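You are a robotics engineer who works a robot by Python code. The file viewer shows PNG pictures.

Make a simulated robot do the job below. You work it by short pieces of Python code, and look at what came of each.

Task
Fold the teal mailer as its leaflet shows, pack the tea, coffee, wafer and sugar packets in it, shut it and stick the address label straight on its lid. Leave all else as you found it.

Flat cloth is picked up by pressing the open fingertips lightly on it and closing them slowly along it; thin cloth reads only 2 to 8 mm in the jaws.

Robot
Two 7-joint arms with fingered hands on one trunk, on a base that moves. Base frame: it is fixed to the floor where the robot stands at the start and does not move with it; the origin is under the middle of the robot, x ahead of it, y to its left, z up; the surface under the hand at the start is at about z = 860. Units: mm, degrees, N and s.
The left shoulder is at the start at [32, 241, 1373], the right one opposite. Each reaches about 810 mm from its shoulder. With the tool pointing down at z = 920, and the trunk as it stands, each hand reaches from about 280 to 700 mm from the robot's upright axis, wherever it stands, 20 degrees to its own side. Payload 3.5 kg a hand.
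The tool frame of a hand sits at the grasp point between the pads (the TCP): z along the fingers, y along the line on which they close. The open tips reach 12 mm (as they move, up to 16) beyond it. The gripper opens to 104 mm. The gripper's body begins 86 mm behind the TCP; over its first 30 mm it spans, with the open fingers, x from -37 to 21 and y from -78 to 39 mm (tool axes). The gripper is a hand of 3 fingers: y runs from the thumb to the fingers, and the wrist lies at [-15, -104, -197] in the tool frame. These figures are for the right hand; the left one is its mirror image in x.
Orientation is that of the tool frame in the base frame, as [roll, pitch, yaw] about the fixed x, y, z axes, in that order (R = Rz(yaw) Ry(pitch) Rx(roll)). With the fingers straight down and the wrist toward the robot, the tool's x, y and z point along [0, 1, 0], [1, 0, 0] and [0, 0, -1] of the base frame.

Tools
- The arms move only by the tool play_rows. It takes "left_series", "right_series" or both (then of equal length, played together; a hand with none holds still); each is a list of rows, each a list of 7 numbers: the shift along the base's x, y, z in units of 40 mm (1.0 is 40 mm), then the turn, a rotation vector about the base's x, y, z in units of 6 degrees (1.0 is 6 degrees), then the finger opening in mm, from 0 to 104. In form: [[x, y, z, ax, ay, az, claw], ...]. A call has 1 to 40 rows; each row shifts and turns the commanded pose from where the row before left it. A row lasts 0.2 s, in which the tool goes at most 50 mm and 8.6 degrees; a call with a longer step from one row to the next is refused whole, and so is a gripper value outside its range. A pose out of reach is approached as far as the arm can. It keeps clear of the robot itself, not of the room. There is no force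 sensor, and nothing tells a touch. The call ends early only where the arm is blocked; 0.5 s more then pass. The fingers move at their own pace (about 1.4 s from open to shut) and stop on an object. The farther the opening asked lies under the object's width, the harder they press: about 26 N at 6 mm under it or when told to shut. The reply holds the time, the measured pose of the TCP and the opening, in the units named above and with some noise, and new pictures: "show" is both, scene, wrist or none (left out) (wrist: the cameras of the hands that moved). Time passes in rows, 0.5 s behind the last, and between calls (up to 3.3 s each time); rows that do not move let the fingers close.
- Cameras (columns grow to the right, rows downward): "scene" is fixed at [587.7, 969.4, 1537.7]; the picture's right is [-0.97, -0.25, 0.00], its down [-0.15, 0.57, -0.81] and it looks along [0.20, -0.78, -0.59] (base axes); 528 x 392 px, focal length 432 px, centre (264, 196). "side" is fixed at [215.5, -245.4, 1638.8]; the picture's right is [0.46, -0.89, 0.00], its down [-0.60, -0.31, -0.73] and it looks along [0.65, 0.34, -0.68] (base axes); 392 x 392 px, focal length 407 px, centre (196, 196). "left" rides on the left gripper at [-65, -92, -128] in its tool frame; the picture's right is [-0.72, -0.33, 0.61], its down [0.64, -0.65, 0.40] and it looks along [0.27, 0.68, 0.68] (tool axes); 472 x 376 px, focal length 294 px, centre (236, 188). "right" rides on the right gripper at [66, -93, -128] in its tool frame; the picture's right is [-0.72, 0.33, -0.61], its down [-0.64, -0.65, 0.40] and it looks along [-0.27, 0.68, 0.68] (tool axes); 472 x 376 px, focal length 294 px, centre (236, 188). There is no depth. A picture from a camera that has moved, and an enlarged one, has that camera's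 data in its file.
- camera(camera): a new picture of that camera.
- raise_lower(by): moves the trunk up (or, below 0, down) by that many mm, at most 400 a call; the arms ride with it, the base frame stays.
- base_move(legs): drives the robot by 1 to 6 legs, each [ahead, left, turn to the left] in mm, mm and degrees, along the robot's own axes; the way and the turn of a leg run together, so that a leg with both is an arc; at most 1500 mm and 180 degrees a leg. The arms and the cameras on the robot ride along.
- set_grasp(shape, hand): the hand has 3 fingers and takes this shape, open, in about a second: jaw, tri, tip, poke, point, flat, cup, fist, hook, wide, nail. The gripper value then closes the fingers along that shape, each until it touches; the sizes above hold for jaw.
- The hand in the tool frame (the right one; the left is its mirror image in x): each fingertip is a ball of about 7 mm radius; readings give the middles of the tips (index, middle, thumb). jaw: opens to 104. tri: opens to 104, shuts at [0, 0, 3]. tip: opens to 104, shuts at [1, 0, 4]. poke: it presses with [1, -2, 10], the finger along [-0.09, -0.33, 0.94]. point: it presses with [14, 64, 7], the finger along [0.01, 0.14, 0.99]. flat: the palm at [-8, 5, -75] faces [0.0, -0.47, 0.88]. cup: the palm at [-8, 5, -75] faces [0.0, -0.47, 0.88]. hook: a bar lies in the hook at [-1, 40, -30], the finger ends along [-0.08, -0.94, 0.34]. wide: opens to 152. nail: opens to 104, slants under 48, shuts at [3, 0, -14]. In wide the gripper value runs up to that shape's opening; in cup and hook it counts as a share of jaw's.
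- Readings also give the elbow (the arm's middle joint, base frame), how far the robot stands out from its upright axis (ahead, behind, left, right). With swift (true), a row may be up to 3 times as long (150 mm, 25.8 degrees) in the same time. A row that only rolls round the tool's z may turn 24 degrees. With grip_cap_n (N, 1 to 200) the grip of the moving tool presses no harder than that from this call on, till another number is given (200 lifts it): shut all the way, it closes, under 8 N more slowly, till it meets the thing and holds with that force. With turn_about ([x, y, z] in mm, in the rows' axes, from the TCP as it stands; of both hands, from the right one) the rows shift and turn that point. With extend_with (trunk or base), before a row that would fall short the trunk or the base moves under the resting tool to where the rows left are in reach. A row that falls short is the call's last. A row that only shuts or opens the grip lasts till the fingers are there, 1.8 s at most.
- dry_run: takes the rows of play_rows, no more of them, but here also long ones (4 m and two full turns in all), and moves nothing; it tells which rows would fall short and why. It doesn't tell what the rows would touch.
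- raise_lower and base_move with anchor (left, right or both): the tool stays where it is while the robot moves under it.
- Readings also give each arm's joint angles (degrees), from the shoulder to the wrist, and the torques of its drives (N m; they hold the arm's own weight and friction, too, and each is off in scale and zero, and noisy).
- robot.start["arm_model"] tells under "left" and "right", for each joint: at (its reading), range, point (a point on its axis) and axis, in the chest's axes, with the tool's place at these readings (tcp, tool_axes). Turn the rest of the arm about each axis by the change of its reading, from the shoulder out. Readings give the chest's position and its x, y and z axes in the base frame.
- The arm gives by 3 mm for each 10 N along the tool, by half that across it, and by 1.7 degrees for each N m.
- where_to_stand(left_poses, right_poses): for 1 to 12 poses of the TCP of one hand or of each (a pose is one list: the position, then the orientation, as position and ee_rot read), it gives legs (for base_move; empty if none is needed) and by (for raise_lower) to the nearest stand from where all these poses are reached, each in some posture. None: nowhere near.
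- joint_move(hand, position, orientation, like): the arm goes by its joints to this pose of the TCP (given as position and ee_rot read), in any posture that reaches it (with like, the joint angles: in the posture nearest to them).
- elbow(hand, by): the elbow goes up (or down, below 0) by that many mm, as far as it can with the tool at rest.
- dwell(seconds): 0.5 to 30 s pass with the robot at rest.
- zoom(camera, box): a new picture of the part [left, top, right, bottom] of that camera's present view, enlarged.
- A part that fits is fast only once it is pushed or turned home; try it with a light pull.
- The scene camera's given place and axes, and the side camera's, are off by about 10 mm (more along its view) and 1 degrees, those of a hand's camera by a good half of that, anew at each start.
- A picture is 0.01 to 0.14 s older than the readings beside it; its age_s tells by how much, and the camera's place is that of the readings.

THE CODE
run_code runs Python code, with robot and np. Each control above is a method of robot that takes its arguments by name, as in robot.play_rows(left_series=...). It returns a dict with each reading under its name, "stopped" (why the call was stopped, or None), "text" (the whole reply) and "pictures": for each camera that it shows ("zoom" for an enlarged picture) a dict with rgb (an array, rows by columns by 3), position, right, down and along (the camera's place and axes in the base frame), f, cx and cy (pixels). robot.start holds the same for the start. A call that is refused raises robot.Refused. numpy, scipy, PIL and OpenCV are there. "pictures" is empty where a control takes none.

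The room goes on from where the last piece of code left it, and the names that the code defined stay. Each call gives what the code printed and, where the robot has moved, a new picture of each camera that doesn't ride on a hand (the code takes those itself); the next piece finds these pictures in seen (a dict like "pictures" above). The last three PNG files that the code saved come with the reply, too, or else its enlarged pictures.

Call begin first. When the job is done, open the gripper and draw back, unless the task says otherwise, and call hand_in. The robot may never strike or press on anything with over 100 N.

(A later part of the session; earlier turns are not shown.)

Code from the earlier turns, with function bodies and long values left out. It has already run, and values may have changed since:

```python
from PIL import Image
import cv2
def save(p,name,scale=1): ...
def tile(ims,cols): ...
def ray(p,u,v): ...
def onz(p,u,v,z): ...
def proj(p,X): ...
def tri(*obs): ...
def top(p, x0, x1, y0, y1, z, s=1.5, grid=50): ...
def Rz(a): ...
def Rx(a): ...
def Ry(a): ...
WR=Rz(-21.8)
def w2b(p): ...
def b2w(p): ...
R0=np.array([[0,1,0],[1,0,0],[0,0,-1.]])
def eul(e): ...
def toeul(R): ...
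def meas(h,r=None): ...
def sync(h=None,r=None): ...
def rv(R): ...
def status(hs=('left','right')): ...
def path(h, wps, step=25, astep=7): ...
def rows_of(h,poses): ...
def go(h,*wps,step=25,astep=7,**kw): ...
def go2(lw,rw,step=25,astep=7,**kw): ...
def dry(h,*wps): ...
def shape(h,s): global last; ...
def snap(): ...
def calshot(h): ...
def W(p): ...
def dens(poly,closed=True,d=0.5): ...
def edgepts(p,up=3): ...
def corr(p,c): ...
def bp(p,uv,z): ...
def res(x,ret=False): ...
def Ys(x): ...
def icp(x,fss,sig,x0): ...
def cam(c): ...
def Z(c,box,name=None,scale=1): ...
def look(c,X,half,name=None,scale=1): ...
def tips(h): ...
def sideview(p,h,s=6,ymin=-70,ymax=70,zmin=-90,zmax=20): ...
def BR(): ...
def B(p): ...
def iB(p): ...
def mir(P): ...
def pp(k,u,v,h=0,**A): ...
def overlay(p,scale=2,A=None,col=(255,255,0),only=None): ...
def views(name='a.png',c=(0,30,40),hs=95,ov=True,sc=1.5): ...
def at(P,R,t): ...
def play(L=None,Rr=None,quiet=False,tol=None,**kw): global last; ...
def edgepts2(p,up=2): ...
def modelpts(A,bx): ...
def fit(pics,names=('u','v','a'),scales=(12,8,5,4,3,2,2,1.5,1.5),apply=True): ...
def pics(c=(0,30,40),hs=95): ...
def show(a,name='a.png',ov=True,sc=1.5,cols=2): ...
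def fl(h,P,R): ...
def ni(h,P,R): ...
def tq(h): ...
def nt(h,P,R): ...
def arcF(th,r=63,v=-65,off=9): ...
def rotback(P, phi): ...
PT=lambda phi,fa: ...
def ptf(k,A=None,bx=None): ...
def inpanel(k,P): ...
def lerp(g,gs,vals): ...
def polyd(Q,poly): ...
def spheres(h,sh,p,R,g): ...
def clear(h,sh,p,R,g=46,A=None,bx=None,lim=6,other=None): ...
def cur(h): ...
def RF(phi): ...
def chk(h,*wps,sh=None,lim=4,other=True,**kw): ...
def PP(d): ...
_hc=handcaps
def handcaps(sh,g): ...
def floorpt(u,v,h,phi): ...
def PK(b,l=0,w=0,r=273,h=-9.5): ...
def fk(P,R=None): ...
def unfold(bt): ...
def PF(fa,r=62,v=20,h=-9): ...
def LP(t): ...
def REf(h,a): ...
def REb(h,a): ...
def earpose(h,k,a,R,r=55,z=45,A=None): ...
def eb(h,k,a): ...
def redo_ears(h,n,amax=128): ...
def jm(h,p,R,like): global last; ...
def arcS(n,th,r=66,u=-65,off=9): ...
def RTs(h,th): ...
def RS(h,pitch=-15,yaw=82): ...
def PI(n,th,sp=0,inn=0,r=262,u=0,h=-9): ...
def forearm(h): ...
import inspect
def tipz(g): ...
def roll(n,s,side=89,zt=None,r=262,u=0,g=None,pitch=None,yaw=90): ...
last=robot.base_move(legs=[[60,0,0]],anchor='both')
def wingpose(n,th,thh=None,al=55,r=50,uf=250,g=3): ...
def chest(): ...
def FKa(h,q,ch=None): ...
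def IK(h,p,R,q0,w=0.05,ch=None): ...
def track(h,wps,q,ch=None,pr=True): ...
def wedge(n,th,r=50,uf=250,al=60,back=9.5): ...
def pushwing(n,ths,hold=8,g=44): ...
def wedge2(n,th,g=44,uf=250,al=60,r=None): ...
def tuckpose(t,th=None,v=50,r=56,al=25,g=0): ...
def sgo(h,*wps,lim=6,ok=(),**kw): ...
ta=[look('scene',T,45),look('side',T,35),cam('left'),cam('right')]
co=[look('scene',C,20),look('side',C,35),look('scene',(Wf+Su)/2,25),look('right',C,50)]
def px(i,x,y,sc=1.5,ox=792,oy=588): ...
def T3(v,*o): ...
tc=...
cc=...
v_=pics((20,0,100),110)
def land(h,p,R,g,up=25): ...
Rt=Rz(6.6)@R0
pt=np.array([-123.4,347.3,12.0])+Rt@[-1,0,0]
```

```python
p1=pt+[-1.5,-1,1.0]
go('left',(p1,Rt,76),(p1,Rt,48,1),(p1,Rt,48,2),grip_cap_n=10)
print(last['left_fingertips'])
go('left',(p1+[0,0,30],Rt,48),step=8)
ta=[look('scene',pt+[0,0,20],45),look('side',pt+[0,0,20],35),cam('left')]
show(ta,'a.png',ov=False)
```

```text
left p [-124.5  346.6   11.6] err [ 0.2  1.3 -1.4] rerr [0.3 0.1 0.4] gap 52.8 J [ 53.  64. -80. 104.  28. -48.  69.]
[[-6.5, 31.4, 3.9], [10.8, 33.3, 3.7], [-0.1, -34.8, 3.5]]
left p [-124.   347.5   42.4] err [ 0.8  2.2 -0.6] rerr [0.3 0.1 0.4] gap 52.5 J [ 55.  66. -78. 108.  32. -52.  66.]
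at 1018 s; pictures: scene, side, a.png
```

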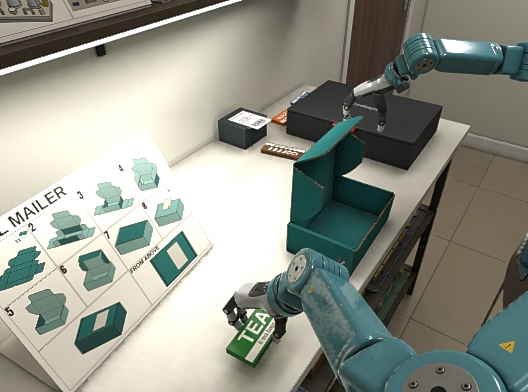

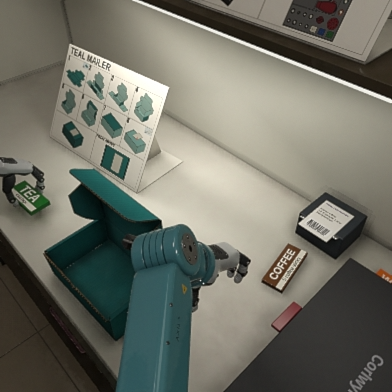

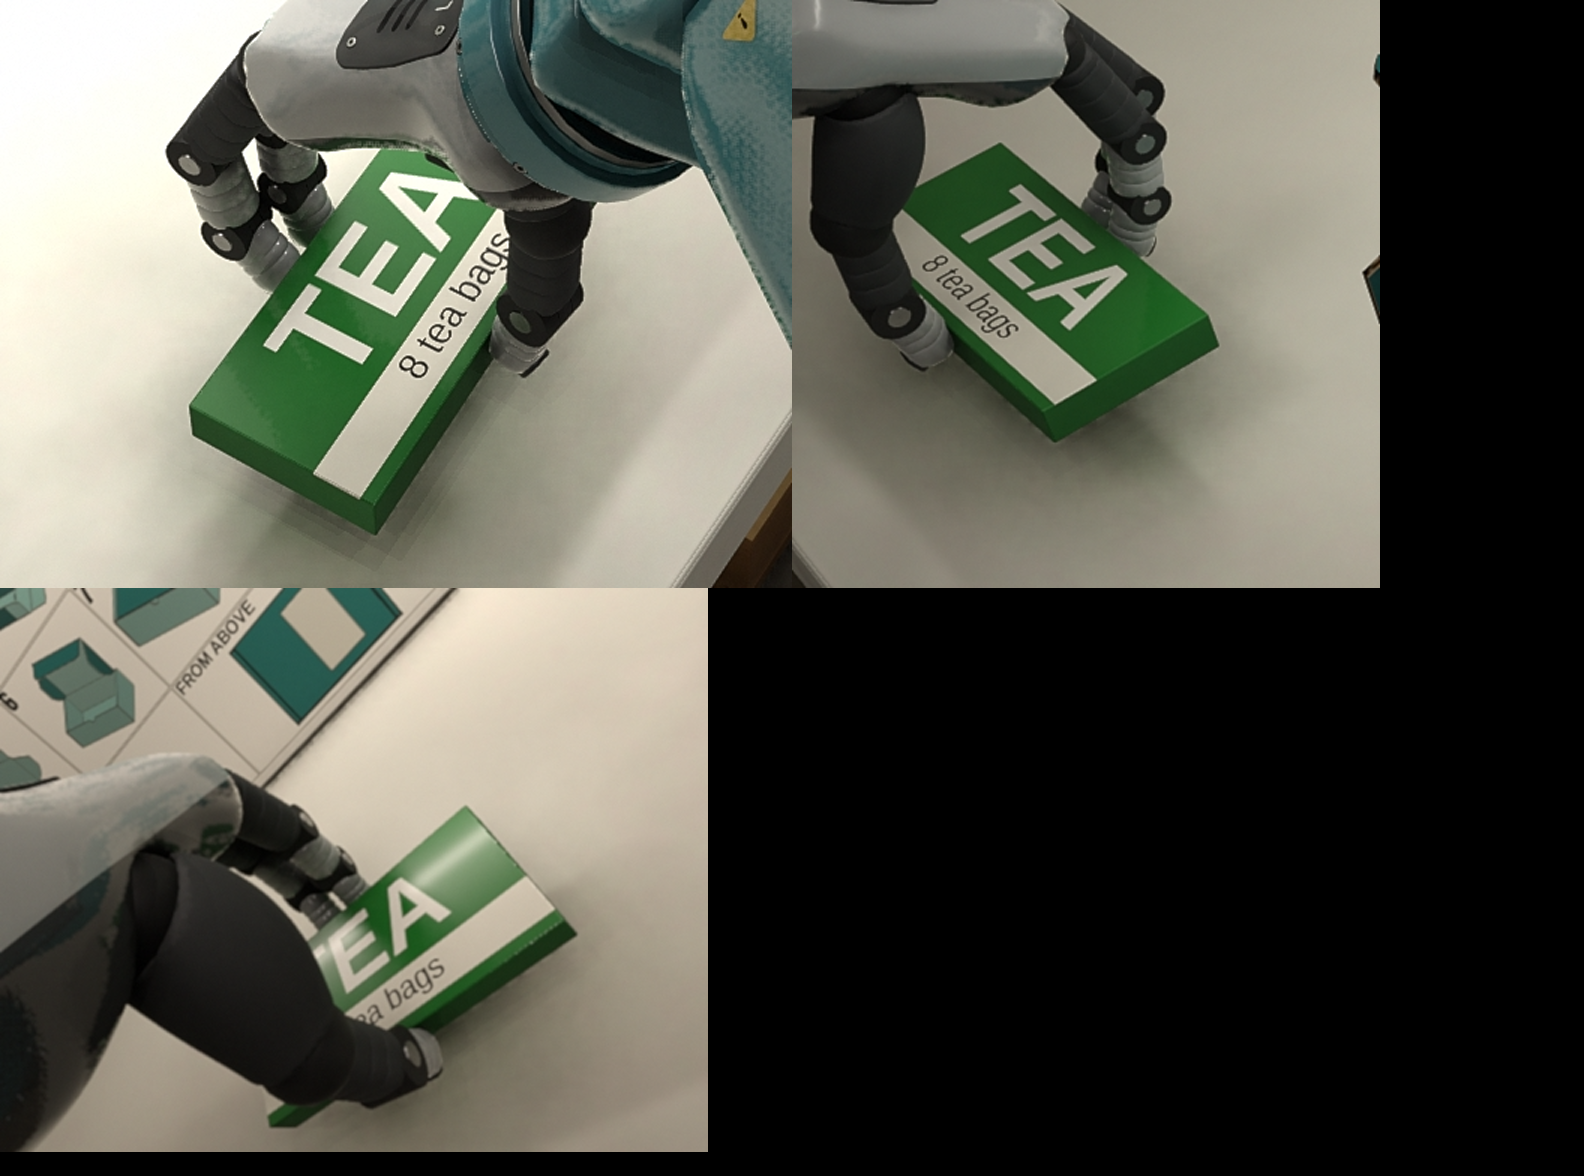

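```python
Rb=BR()@R0
sync('left')
sgo('left',(p1+[0,0,105],Rt,48),(B([-55,200,120]),Rb,48),(B([-55,0,120]),Rb,48),(B([-15,0,108]),Rb,48),(B([-5,0,60]),Rb,48),step=18,ok=('table',))
sync('left')
go('left',(B([-4,0,24]),Rb,48),step=10)
v_=pics((0,0,50),70); show(v_,'a.png')
```

```text
near {'index/wingL': (-2, 27), 'middle/wingL': (-2, 29)}
Traceback (most recent call last):
  File "code137", line 3, in <module>
    sgo('left',(p1+[0,0,105],Rt,48),(B([-55,200,120]),Rb,48),(B([-55,0,120]),Rb,48),(B([-15,0,108]),Rb,48),(B([-5,0,60]),Rb,48),step=18,ok=('table',))
    ~~~^^^^^^^^^^^^^^^^^^^^^^^^^^^^^^^^^^^^^^^^^^^^^^^^^^^^^^^^^^^^^^^^^^^^^^^^^^^^^^^^^^^^^^^^^^^^^^^^^^^^^^^^^^^^^^^^^^^^^^^^^^^^^^^^^^^^^^^^^^^^^^^
  File "code131", line 6, in sgo
    if any(v[0]<0 for v in c.values()): raise RuntimeError('collision '+str(c))
                                        ^^^^^^^^^^^^^^^^^^^^^^^^^^^^^^^^^^^^^^^
RuntimeError: collision {'index/wingL': (-2, 27), 'middle/wingL': (-2, 29)}
at 1018 s; pictures: scene, side
```

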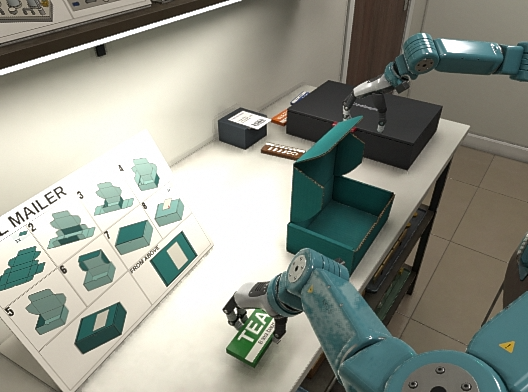

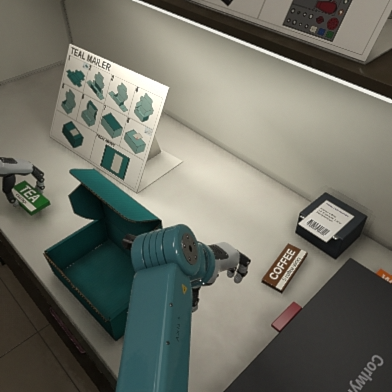

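```python
sgo('left',(p1+[0,0,100],Rt,48),(B([-72,190,112]),Rb,48),(B([-72,0,112]),Rb,48),(B([-18,0,108]),Rb,48),(B([-6,0,60]),Rb,48),step=18,ok=('table',))
sync('left')
go('left',(B([-5,0,24]),Rb,48),step=10)
v_=pics((0,0,50),70); show(v_,'a.png')
```

```text
left p [-107.2   -5.4   60. ] err [-0.4  0.   0. ] rerr [-0.   0.3 -0.1] gap 51.6 J [ 64.  11. -85.  92.  23. -85.  84.]
left p [-106.1   -5.3   23.2] err [-0.4  0.1 -0.8] rerr [-0.2  0.2 -0.1] gap 51.4 J [ 60.  10. -86.  87.  20. -80.  84.]
at 1026 s; pictures: scene, side, a.png
```

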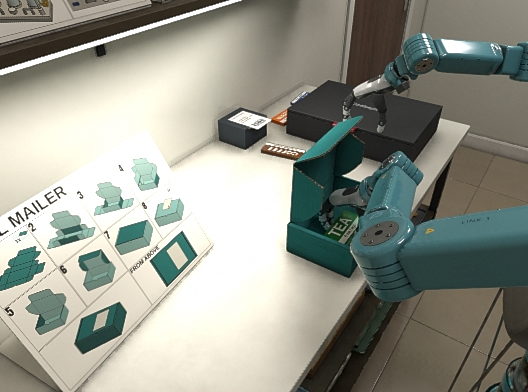

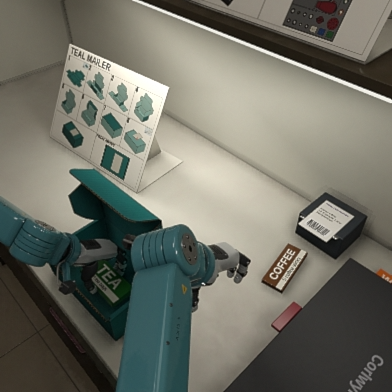

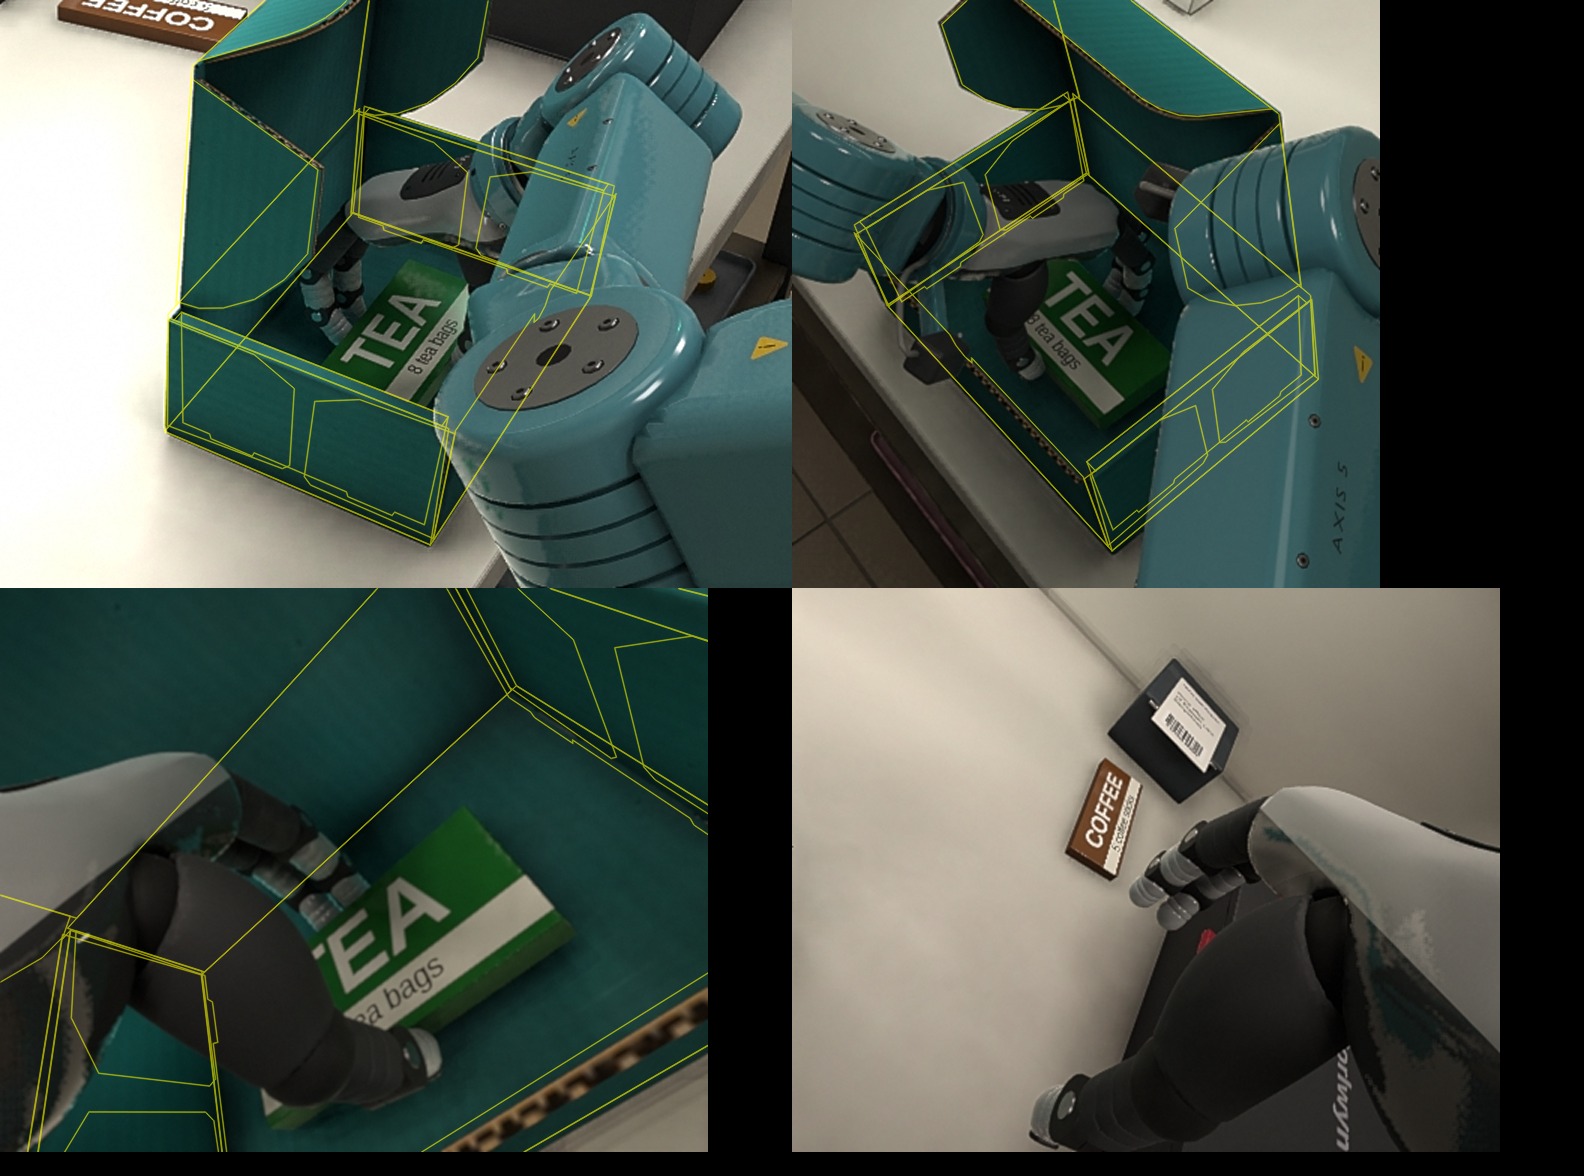

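```python
go('left',(B([-5,0,15]),Rb,48,3),step=5)
go('left',(B([-5,0,15]),Rb,68,3),grip_cap_n=200)
sgo('left',(B([-5,0,50]),Rb,68),(B([-15,0,105]),Rb,60),(B([-72,0,112]),Rb,50),(B([-72,200,120]),Rb,50),(np.array([-130,300,150.]),R0,60),ok=('table','floor'))
v_=pics((0,0,60),80); fit(v_,('u','v','a','back','lid','tuck')); show(v_,'a.png')
print(robot.where_to_stand(right_poses=[[*map(float,w2b(p)),*map(float,toeul(WR@R))] for p,R in ((np.array([221.5,-240,12.]),Rz(102.3)@R0),(np.array([221.5,-240,120.]),Rz(102.3)@R0))])['text'])
print(robot.where_to_stand(right_poses=[[*map(float,w2b(p)),*map(float,toeul(WR@R))] for p,R in ((np.array([350,-453,12.]),R0),(np.array([350,-453,130.]),R0))])['text'])
print(robot.where_to_stand(right_poses=[[*map(float,w2b(p)),*map(float,toeul(WR@R))] for p,R in ((np.array([380,-610,12.]),R0),(np.array([380,-610,130.]),R0))])['text'])
print(last['robot x, y, heading'], b2w([*last['robot x, y, heading'][:2],0]), last['stands out'], chest())
```

```text
left p [-106.2   -4.6   16.3] err [-0.5  0.8  1.3] rerr [-0.2  0.2 -0.2] gap 51.4 J [ 60.  10. -86.  86.  19. -79.  84.]
left p [-105.8   -4.4   15.3] err [-0.1  0.9  0.3] rerr [-0.2  0.1 -0.2] gap 70.3 J [ 60.  10. -86.  86.  19. -79.  84.]
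left p [-128.6  297.8  151.3] err [ 1.4 -2.2  1.3] rerr [ 0.1 -0.1  0.3] gap 58.8 J [ 67.  68. -74. 121.  46. -65.  59.]
fit {'u': -101.5, 'v': -5.4, 'a': 3.8, 'back': 90.2, 'lid': 0.3, 'tuck': 57.3} [(576, 967), (300, 698), (78, 490), (0, 0)]
legs: [[150.0, -225.0, 0.0], [0.0, 0.0, 60.0]]
by: -100.0
legs: [[150.0, -300.0, 0.0], [0.0, 0.0, 30.0]]
by: -200.0
legs: [[150.0, -525.0, 0.0], [0.0, 0.0, 60.0]]
by: -200.0
[150.0, 355.0, -20.8] [-593.8   -5.9 -860. ] [644.0, 240.0, 579.0, 522.0] (array([-568.1,   -4.4,  425.2]), array([[ 1. , -0. ,  0.1],
       [ 0. ,  1. ,  0. ],
       [-0.1,  0. ,  1. ]]))
at 1034 s; pictures: scene, side, a.png
```

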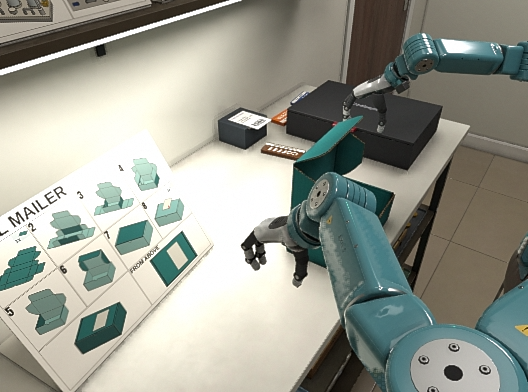

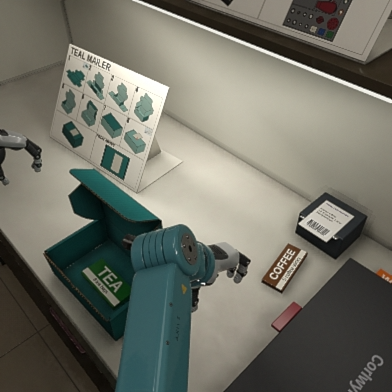

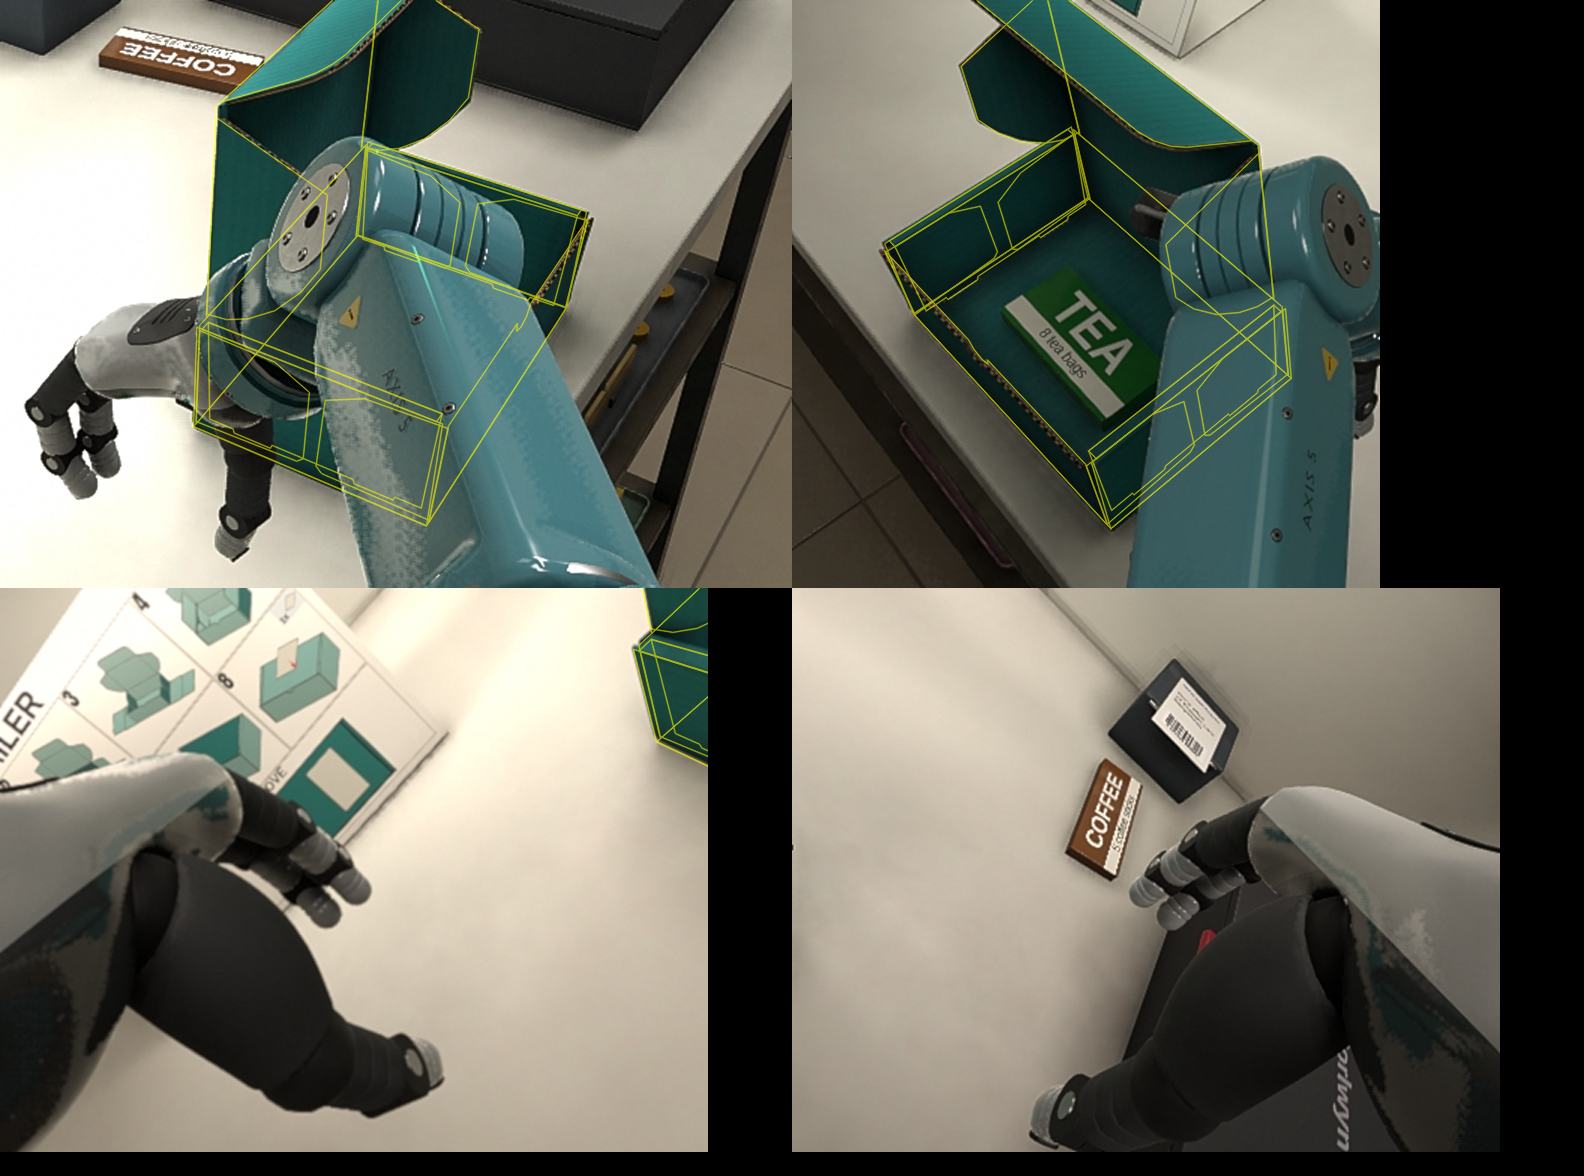

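```python
sync('left')
Rk=Rz(-110)@Ry(30)@R0
for w in ([(np.array([-200,300,130.]),Rz(-50)@R0,60),(np.array([-300,260,60.]),Rk,10)],):
    t=dry('left',*w); print(t)
    if t.startswith('every'): sgo('left',*w)
c=cam('left'); print(c['position'],c['along'])
save(c,'a.png',2.5)
```

```text
every row is in reach
left fingertips at the last pose, as now bent (base frame): [[497.0, 478.0, 897.0], [508.0, 465.0, 897.0], [544.0, 521.0, 935.0]]
left p [-301.6  261.3   58. ] err [-1.6  1.3 -2. ] rerr [ 0.1  0.3 -0.4] gap 11.3 J [ 65.  62. -89. 129.  68. -75. -43.]
[-353.9  294.7  215.6] [ 0.2 -0.3 -0.9]
at 1038 s; pictures: scene, side, a.png
```

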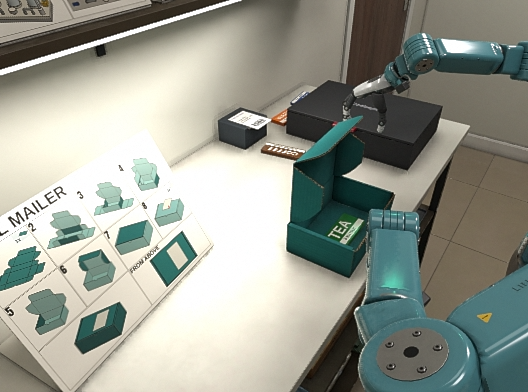

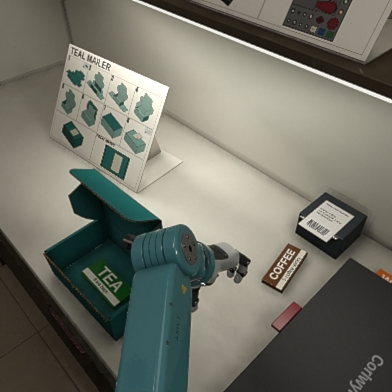

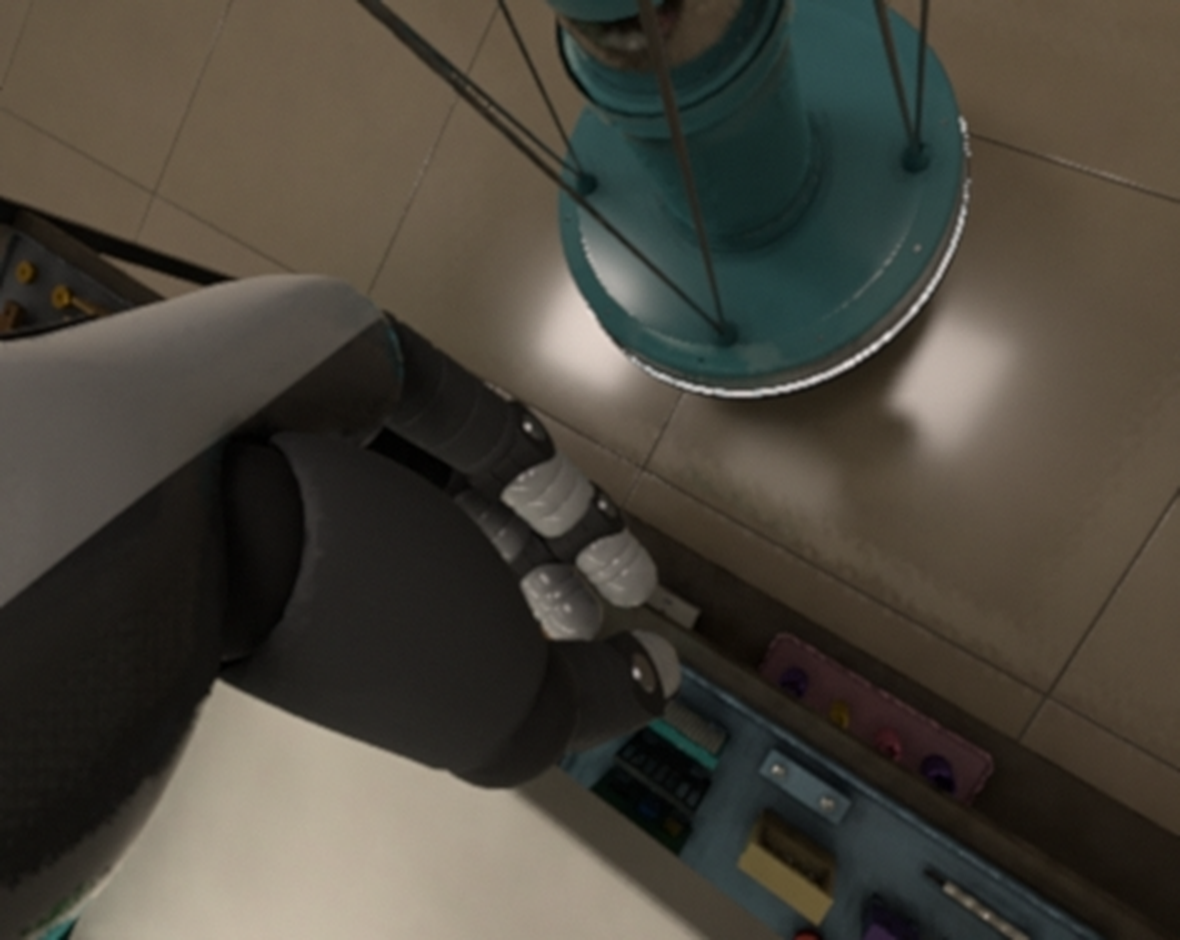

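```python
for n,x,y in (('rim',745,400),('rim2',905,335),('rimL',560,210),('shelf1',1180,835),('shelf1b',645,522),('shelf2',1180,935),('shelf2b',680,628),('tableedge',700,935)):
    print(n,[onz(c,x/2.5,y/2.5,zz)[:2].round(0) for zz in (-840,-700,-560,-400,-250,0)])
# raise left hand to a safe carry pose and test trunk
sgo('left',(np.array([-230,300,150.]),Rz(-60)@R0,40),(np.array([-200,330,190.]),Rz(-30)@R0,40))
print(last['trunk travel left (down, up)'],chest())
last=robot.raise_lower(by=-120); sync(); status(); print(chest(), last['stands out'],b2w(last['left_elbow']),b2w(last['right_elbow']))
```

```text
rim [array([-387.,   74.]), array([-382.,  103.]), array([-378.,  132.]), array([-373.,  166.]), array([-368.,  197.]), array([-361.,  250.])]
rim2 [array([-560.,  217.]), array([-533.,  227.]), array([-506.,  238.]), array([-474.,  250.]), array([-445.,  261.]), array([-396.,  279.])]
rimL [array([-513., -336.]), array([-492., -253.]), array([-471., -169.]), array([-447.,  -73.]), array([-424.,   16.]), array([-386.,  166.])]
shelf1 [array([-182.,  770.]), array([-205.,  707.]), array([-228.,  644.]), array([-254.,  572.]), array([-278.,  504.]), array([-319.,  392.])]
shelf1b [array([-159.,   35.]), array([-185.,   69.]), array([-211.,  104.]), array([-240.,  143.]), array([-268.,  180.]), array([-314.,  242.])]
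shelf2 [array([-83., 825.]), array([-119.,  755.]), array([-155.,  685.]), array([-196.,  604.]), array([-234.,  529.]), array([-299.,  403.])]
shelf2b [array([-54., 158.]), array([-93., 176.]), array([-133.,  194.]), array([-179.,  215.]), array([-221.,  235.]), array([-293.,  267.])]
tableedge [array([305., 402.]), array([217., 387.]), array([130., 373.]), array([ 30., 357.]), array([-63., 342.]), array([-219.,  317.])]
left p [-202.9  330.9  186.7] err [-2.9  0.9 -3.3] rerr [-0.  -0.  -0.3] gap 40.3 J [ 67.  89. -71. 126.  80. -47.   8.]
[-379.0, 375.0] (array([-567.7,   -5. ,  427.5]), array([[ 1. , -0. ,  0.1],
       [ 0. ,  1. ,  0. ],
       [-0.1,  0. ,  1. ]]))
left p [-201.3  331.7   68.1] err [0. 0. 0.] rerr [0. 0. 0.] gap 40.3 J [ 45.  96. -47. 132.  80. -42.  10.]
right p [ -18.4 -250.1   49.2] err [0. 0. 0.] rerr [0. 0. 0.] gap 79.8 J [ 54.  43. -39. 107.  37. -85.  41.]
(array([-536.5,   -3.8,  305.8]), array([[ 1. , -0. ,  0.2],
       [ 0. ,  1. ,  0. ],
       [-0.2, -0. ,  1. ]])) [643.0, 240.0, 610.0, 510.0] [-515.7  538.   321.3] [-328.4 -432.2  150.9]
at 1043 s; pictures: scene, side
```

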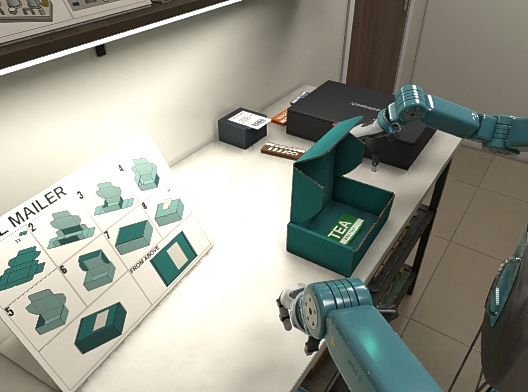

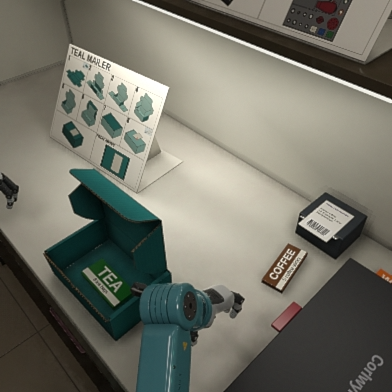

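```python
go2([(np.array([-215,340,190.]),Rz(-30)@R0,40)],[(np.array([-18,-260,200.]),R0,70)])
c0,C0=chest(); bs=b2w([*last['robot x, y, heading'][:2],0]); hd=last['robot x, y, heading'][2]+21.8
def chest_at(u,v,h):
    Q=Rz(h-hd); return np.array([u,v,bs[2]])+Q@(c0-bs), Q@C0
tg=[(np.array([100,-260,200.]),Rz(50)@R0),(np.array([221.5,-240,110.]),Rz(102.3)@R0),(np.array([221.5,-240,12.]),Rz(102.3)@R0),(np.array([221.5,-240,130.]),Rz(60)@R0),(np.array([350,-453,130.]),R0),(np.array([350,-453,12.]),R0),(np.array([380,-610,130.]),R0),(np.array([380,-610,12.]),R0),(np.array([100,-400,150.]),R0),(B([-40,-260,130]),Rz(20)@R0),(B([-72,-150,112]),Rb),(B([-72,0,112]),Rb),(B([-5,0,28]),Rb)]
for st in ((-478,-370,45),):
    ch=chest_at(*st); print(st,'shoulder',FKa('right',last['right_joint angles'],ch)[2][1]); track('right',tg,last['right_joint angles'],ch)
```

```text
left p [-216.8  339.6  190.6] err [-1.8 -0.4  0.6] rerr [ 0.1  0.2 -0.4] gap 40.3 J [ 55. 102. -32. 132. 104. -58.   4.]
right p [ -18.9 -259.7  196.7] err [-0.9  0.3 -3.3] rerr [ 0.2 -0.  -0.2] gap 70.5 J [  73.   41.  -34.  105.   48. -103.   38.]
(-478, -370, 45) shoulder [-253.4 -484.1  302.4]
[ 62.  63. -23. 120.  67. -96.  34.] 0.1 elbow [  27. -576.  234.]
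[ 70.  45. -24.  60.  80. -94. -56.] 0.2 elbow [  37. -485.  217.]
[ 60.  43. -24.  55.  80. -84. -64.] 0.0 elbow [  23. -487.  179.]
[ 57.  48. -15.  87.  58. -87.  -5.] 0.1 elbow [  23. -519.  184.]
[ 52.  61.  -7.  73.  36. -85.  28.] 0.0 elbow [  18. -584.  213.]
[ 37.  57.  -5.  70.  34. -70.  32.] 0.0 elbow [  -3. -590.  168.]
[ 48.  71.   2.  51.  47. -74.   5.] 0.1 elbow [   8. -627.  246.]
[ 34.  65.   7.  47.  48. -59.   4.] 0.0 elbow [  -4. -622.  199.]
[   6.   79.   20.  138.   56. -106.   79.] 0.3 elbow [ -25. -677.  252.]
[ 109.   34.  -89.  144.   83. -115.  132.] 38.3 elbow [  34. -402.  349.]
[ 123.   10. -107.  129.   86. -101.  156.] 0.1 elbow [ -37. -303.  414.]
[ 119.   -8. -108.   90.   84.  -97.  135.] 0.1 elbow [-104. -236.  392.]
[ 110.   -3. -117.   86.   74.  -87.  132.] 0.0 elbow [ -75. -243.  343.]
at 1045 s; pictures: scene, side
```

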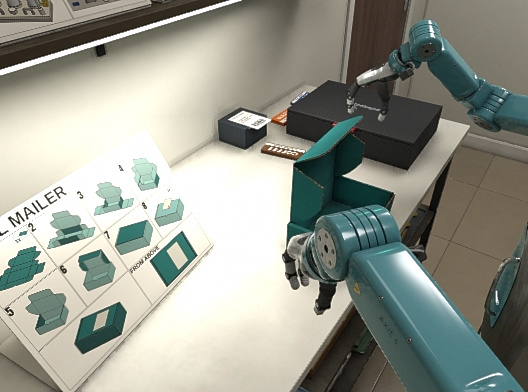

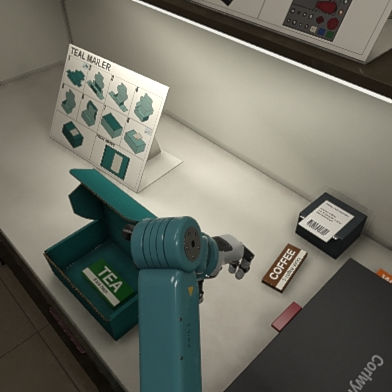

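```python
last=robot.raise_lower(by=60); sync()
sgo('right',(np.array([-18,-386,230.]),R0,70))
def basepose():
    x,y,h=last['robot x, y, heading']; p=b2w([x,y,0]); return np.array([p[0],p[1],h+21.8])
def drive(u,v,h,anchor=None,turn_first=None):
    global last
    b=basepose(); d=Rz(-b[2])@np.array([u-b[0],v-b[1],0]); legs=[]
    if np.hypot(d[0],d[1])>3: legs.append([float(d[0]),float(d[1]),0])
    if abs(h-b[2])>0.7: legs.append([0,0,float(h-b[2])])
    kw={'anchor':anchor} if anchor else {}
    last=robot.base_move(legs=legs,**kw); sync()
    print('base',basepose(),'stopped',last['stopped'],'L',meas('left')[0],'R',meas('right')[0])
    if last['stopped']: raise RuntimeError(last['text'])
drive(-594,-400,60)
print(chest(),last['stands out']); status()
```

```text
right p [ -18.3 -386.2  231.4] err [-0.3 -0.2  1.4] rerr [ 0.3 -0.1 -0.2] gap 71.1 J [ 60.  48. -19.  94.  49. -95.  16.]
base [-597.3 -408.8   59.8] stopped None L [-690.4   96.5  248.6] R [  29.3 -118.7  230.5]
(array([-575.2, -373.3,  365.3]), array([[ 0.5, -0.9,  0.1],
       [ 0.9,  0.5,  0.1],
       [-0.1, -0. ,  1. ]])) [638.0, 240.0, 610.0, 530.0]
left p [-690.4   96.5  248.6] err [0. 0. 0.] rerr [0. 0. 0.] gap 40.3 J [ 44.  98. -23. 128. 102. -61.   4.]
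right p [  29.3 -118.7  230.5] err [0. 0. 0.] rerr [0. 0. 0.] gap 71.1 J [ 60.  48. -19.  94.  49. -95.  16.]
at 1053 s; pictures: scene, side
```

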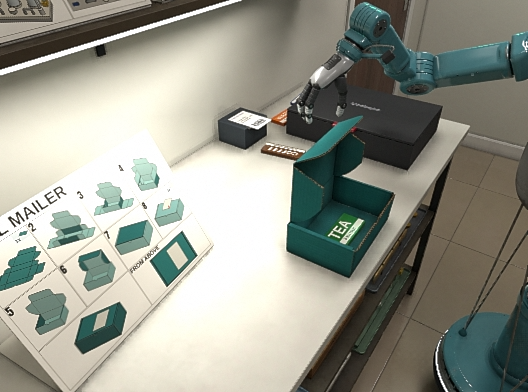

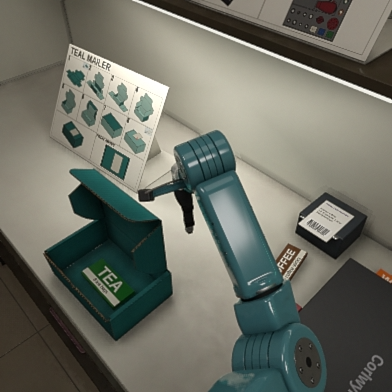

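```python
print(clear(*cur('right'),lim=60))
v_=pics((0,0,100),100)[:2]; fit(v_,('u','v','a','back','lid','tuck'),apply=False)
z_=Z('scene',(340,250,528,390)); 
im=cv2.resize(z_['rgb'],None,fx=2,fy=2,interpolation=cv2.INTER_CUBIC).copy()
b=basepose()
for cx_,col in ((b[0],(255,255,0)),(-478,(255,0,0))):
  for zz in (-850,-780):
    P=np.array([proj(z_,np.array([cx_+240*np.cos(t),b[1]+240*np.sin(t),zz])) for t in np.linspace(0,6.29,60)])*2
    cv2.polylines(im,[P.astype(np.int32)],False,col,1)
for zz in (-860,-640,-330):
    P=np.array([proj(z_,np.array([-205,vv,zz])) for vv in (-700,200)])*2; cv2.polylines(im,[P.astype(np.int32)],False,(0,255,255),1)
Image.fromarray(im).save('a.png')
```

```text
{'thumb/lid': 50, 'indextip/lid': 58, 'thumbtip/lid': 45, 'thumb/tuck': 54, 'indextip/tuck': 58, 'thumbtip/tuck': 50, 'thumb/wingR': 52, 'thumbtip/wingR': 46}
fit {'u': -101.0, 'v': -5.4, 'a': 3.7, 'back': 90.7, 'lid': -0.3, 'tuck': 57.3} [(689, 1054), (360, 1037)]
at 1053 s; pictures: a.png
```

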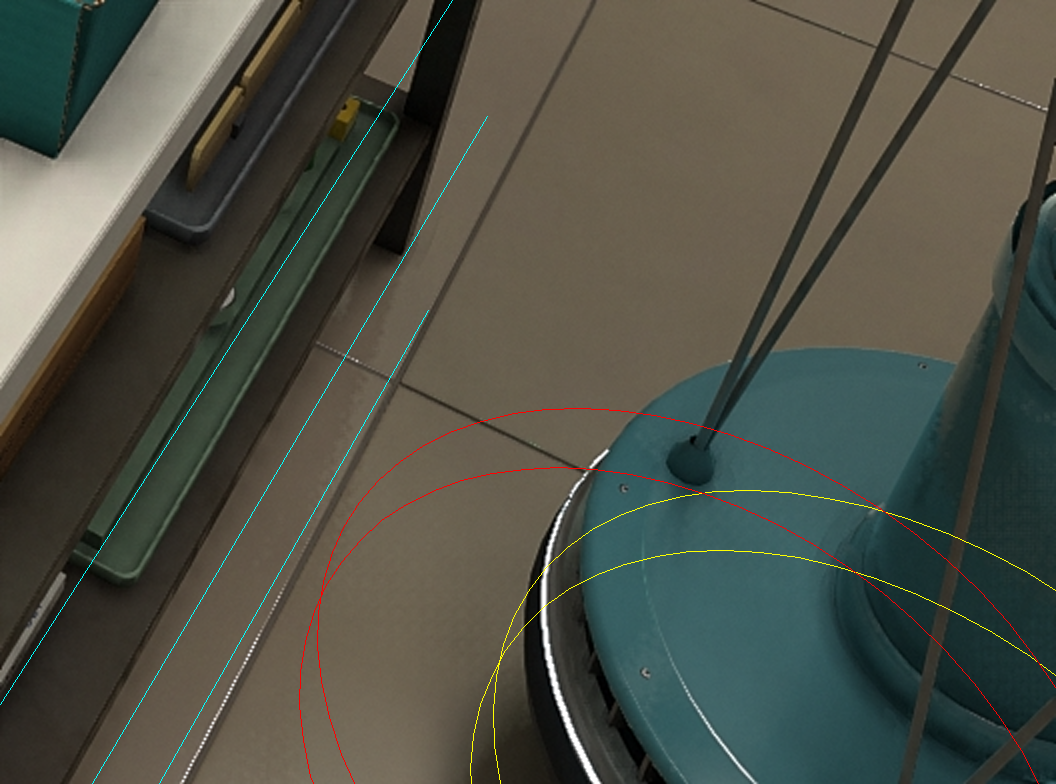

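```python
drive(-482,-405,60)
print(chest()[0],b2w(last['right_elbow']))
def arm(h='right'):
    pts=FKa(h,last[h+'_joint angles'])[2]; print('shoulder',pts[1].round(0),'elbow',pts[3].round(0),'wrist',pts[5].round(0))
sgo('right',(np.array([215,-330,200.]),Rz(30)@R0,70),(np.array([290,-480,190.]),Rz(0)@R0,70))
arm()
c1=cam('right'); save(c1,'a.png',2.5)
```

```text
base [-480.4 -403.2   59.7] stopped None L [-577.5   98.2  250. ] R [ 143.9 -115.4  232. ]
[-460.8 -370.9  367.2] [  40.1 -426.8  260.4]
right p [ 288.  -482.6  187.5] err [-2.  -2.6 -2.5] rerr [0.2 0.1 0. ] gap 71.1 J [ -1.  58.  52.  97.  34. -97.  27.]
shoulder [-242. -475.  363.] elbow [ -11. -613.  223.] wrist [ 185. -498.  387.]
at 1059 s; pictures: scene, side, a.png
```

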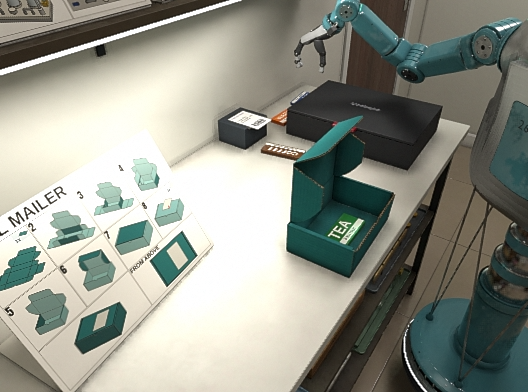

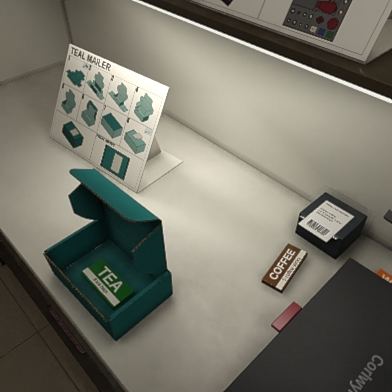

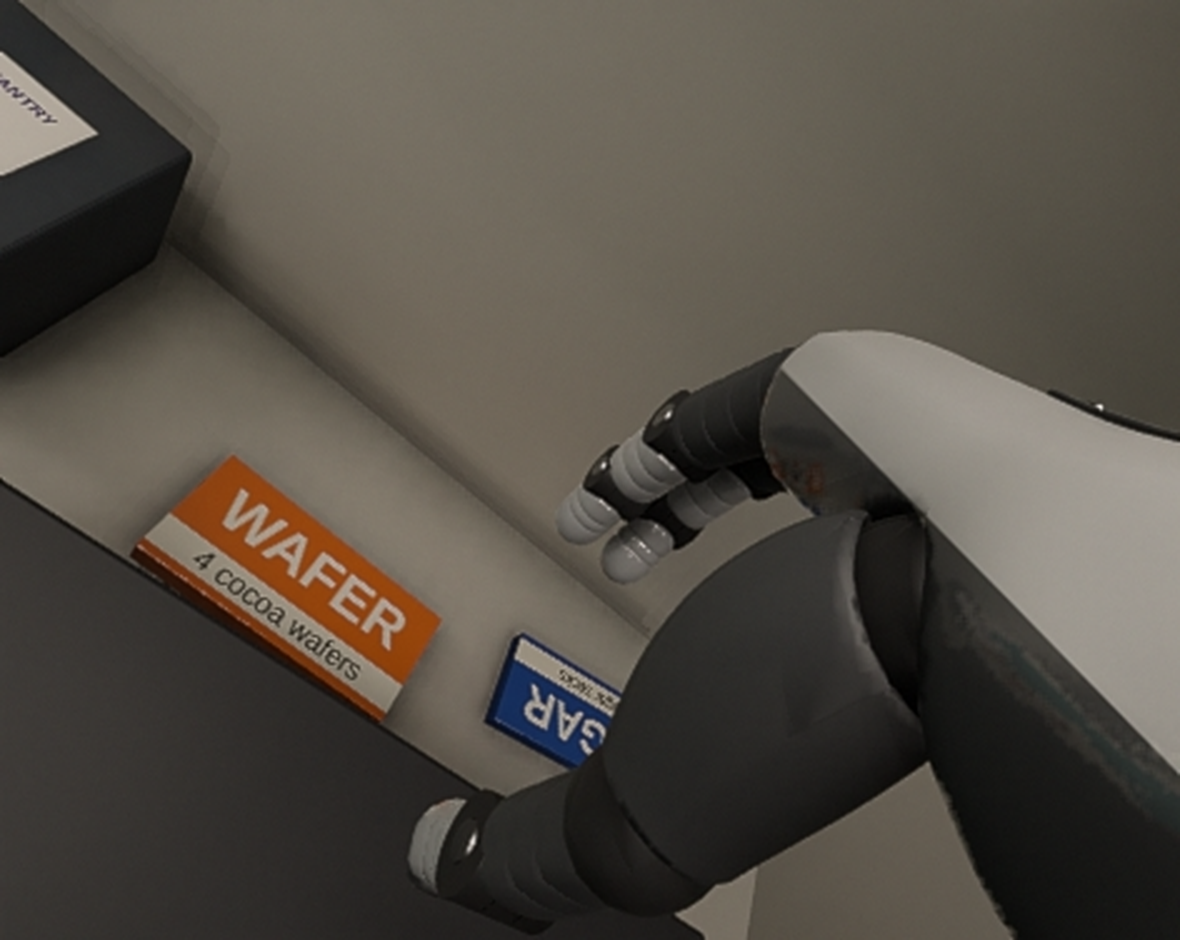

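```python
last=robot.elbow(hand='right',by=120); sync('right'); arm()
sgo('right',(np.array([310,-640,175.]),Rz(0)@R0,70)); arm()
c2=cam('right'); sc_=Z('scene',(205,70,325,160)); sd_=Z('side',(280,175,392,287))
save(c2,'a.png',2.5); save(sc_,'b.png',2.5); save(sd_,'c.png',2.5)
```

```text
shoulder [-243. -476.  368.] elbow [ -22. -680.  333.] wrist [ 185. -499.  386.]
right p [ 314.4 -639.6  177.8] err [4.4 0.4 2.8] rerr [0.2 0.1 0.1] gap 71.1 J [-47.  61.  84.  78.  58. -75.  14.]
shoulder [-242. -476.  362.] elbow [ -52. -699.  288.] wrist [ 211. -657.  376.]
at 1063 s; pictures: scene, side, a.png, b.png, c.png
```

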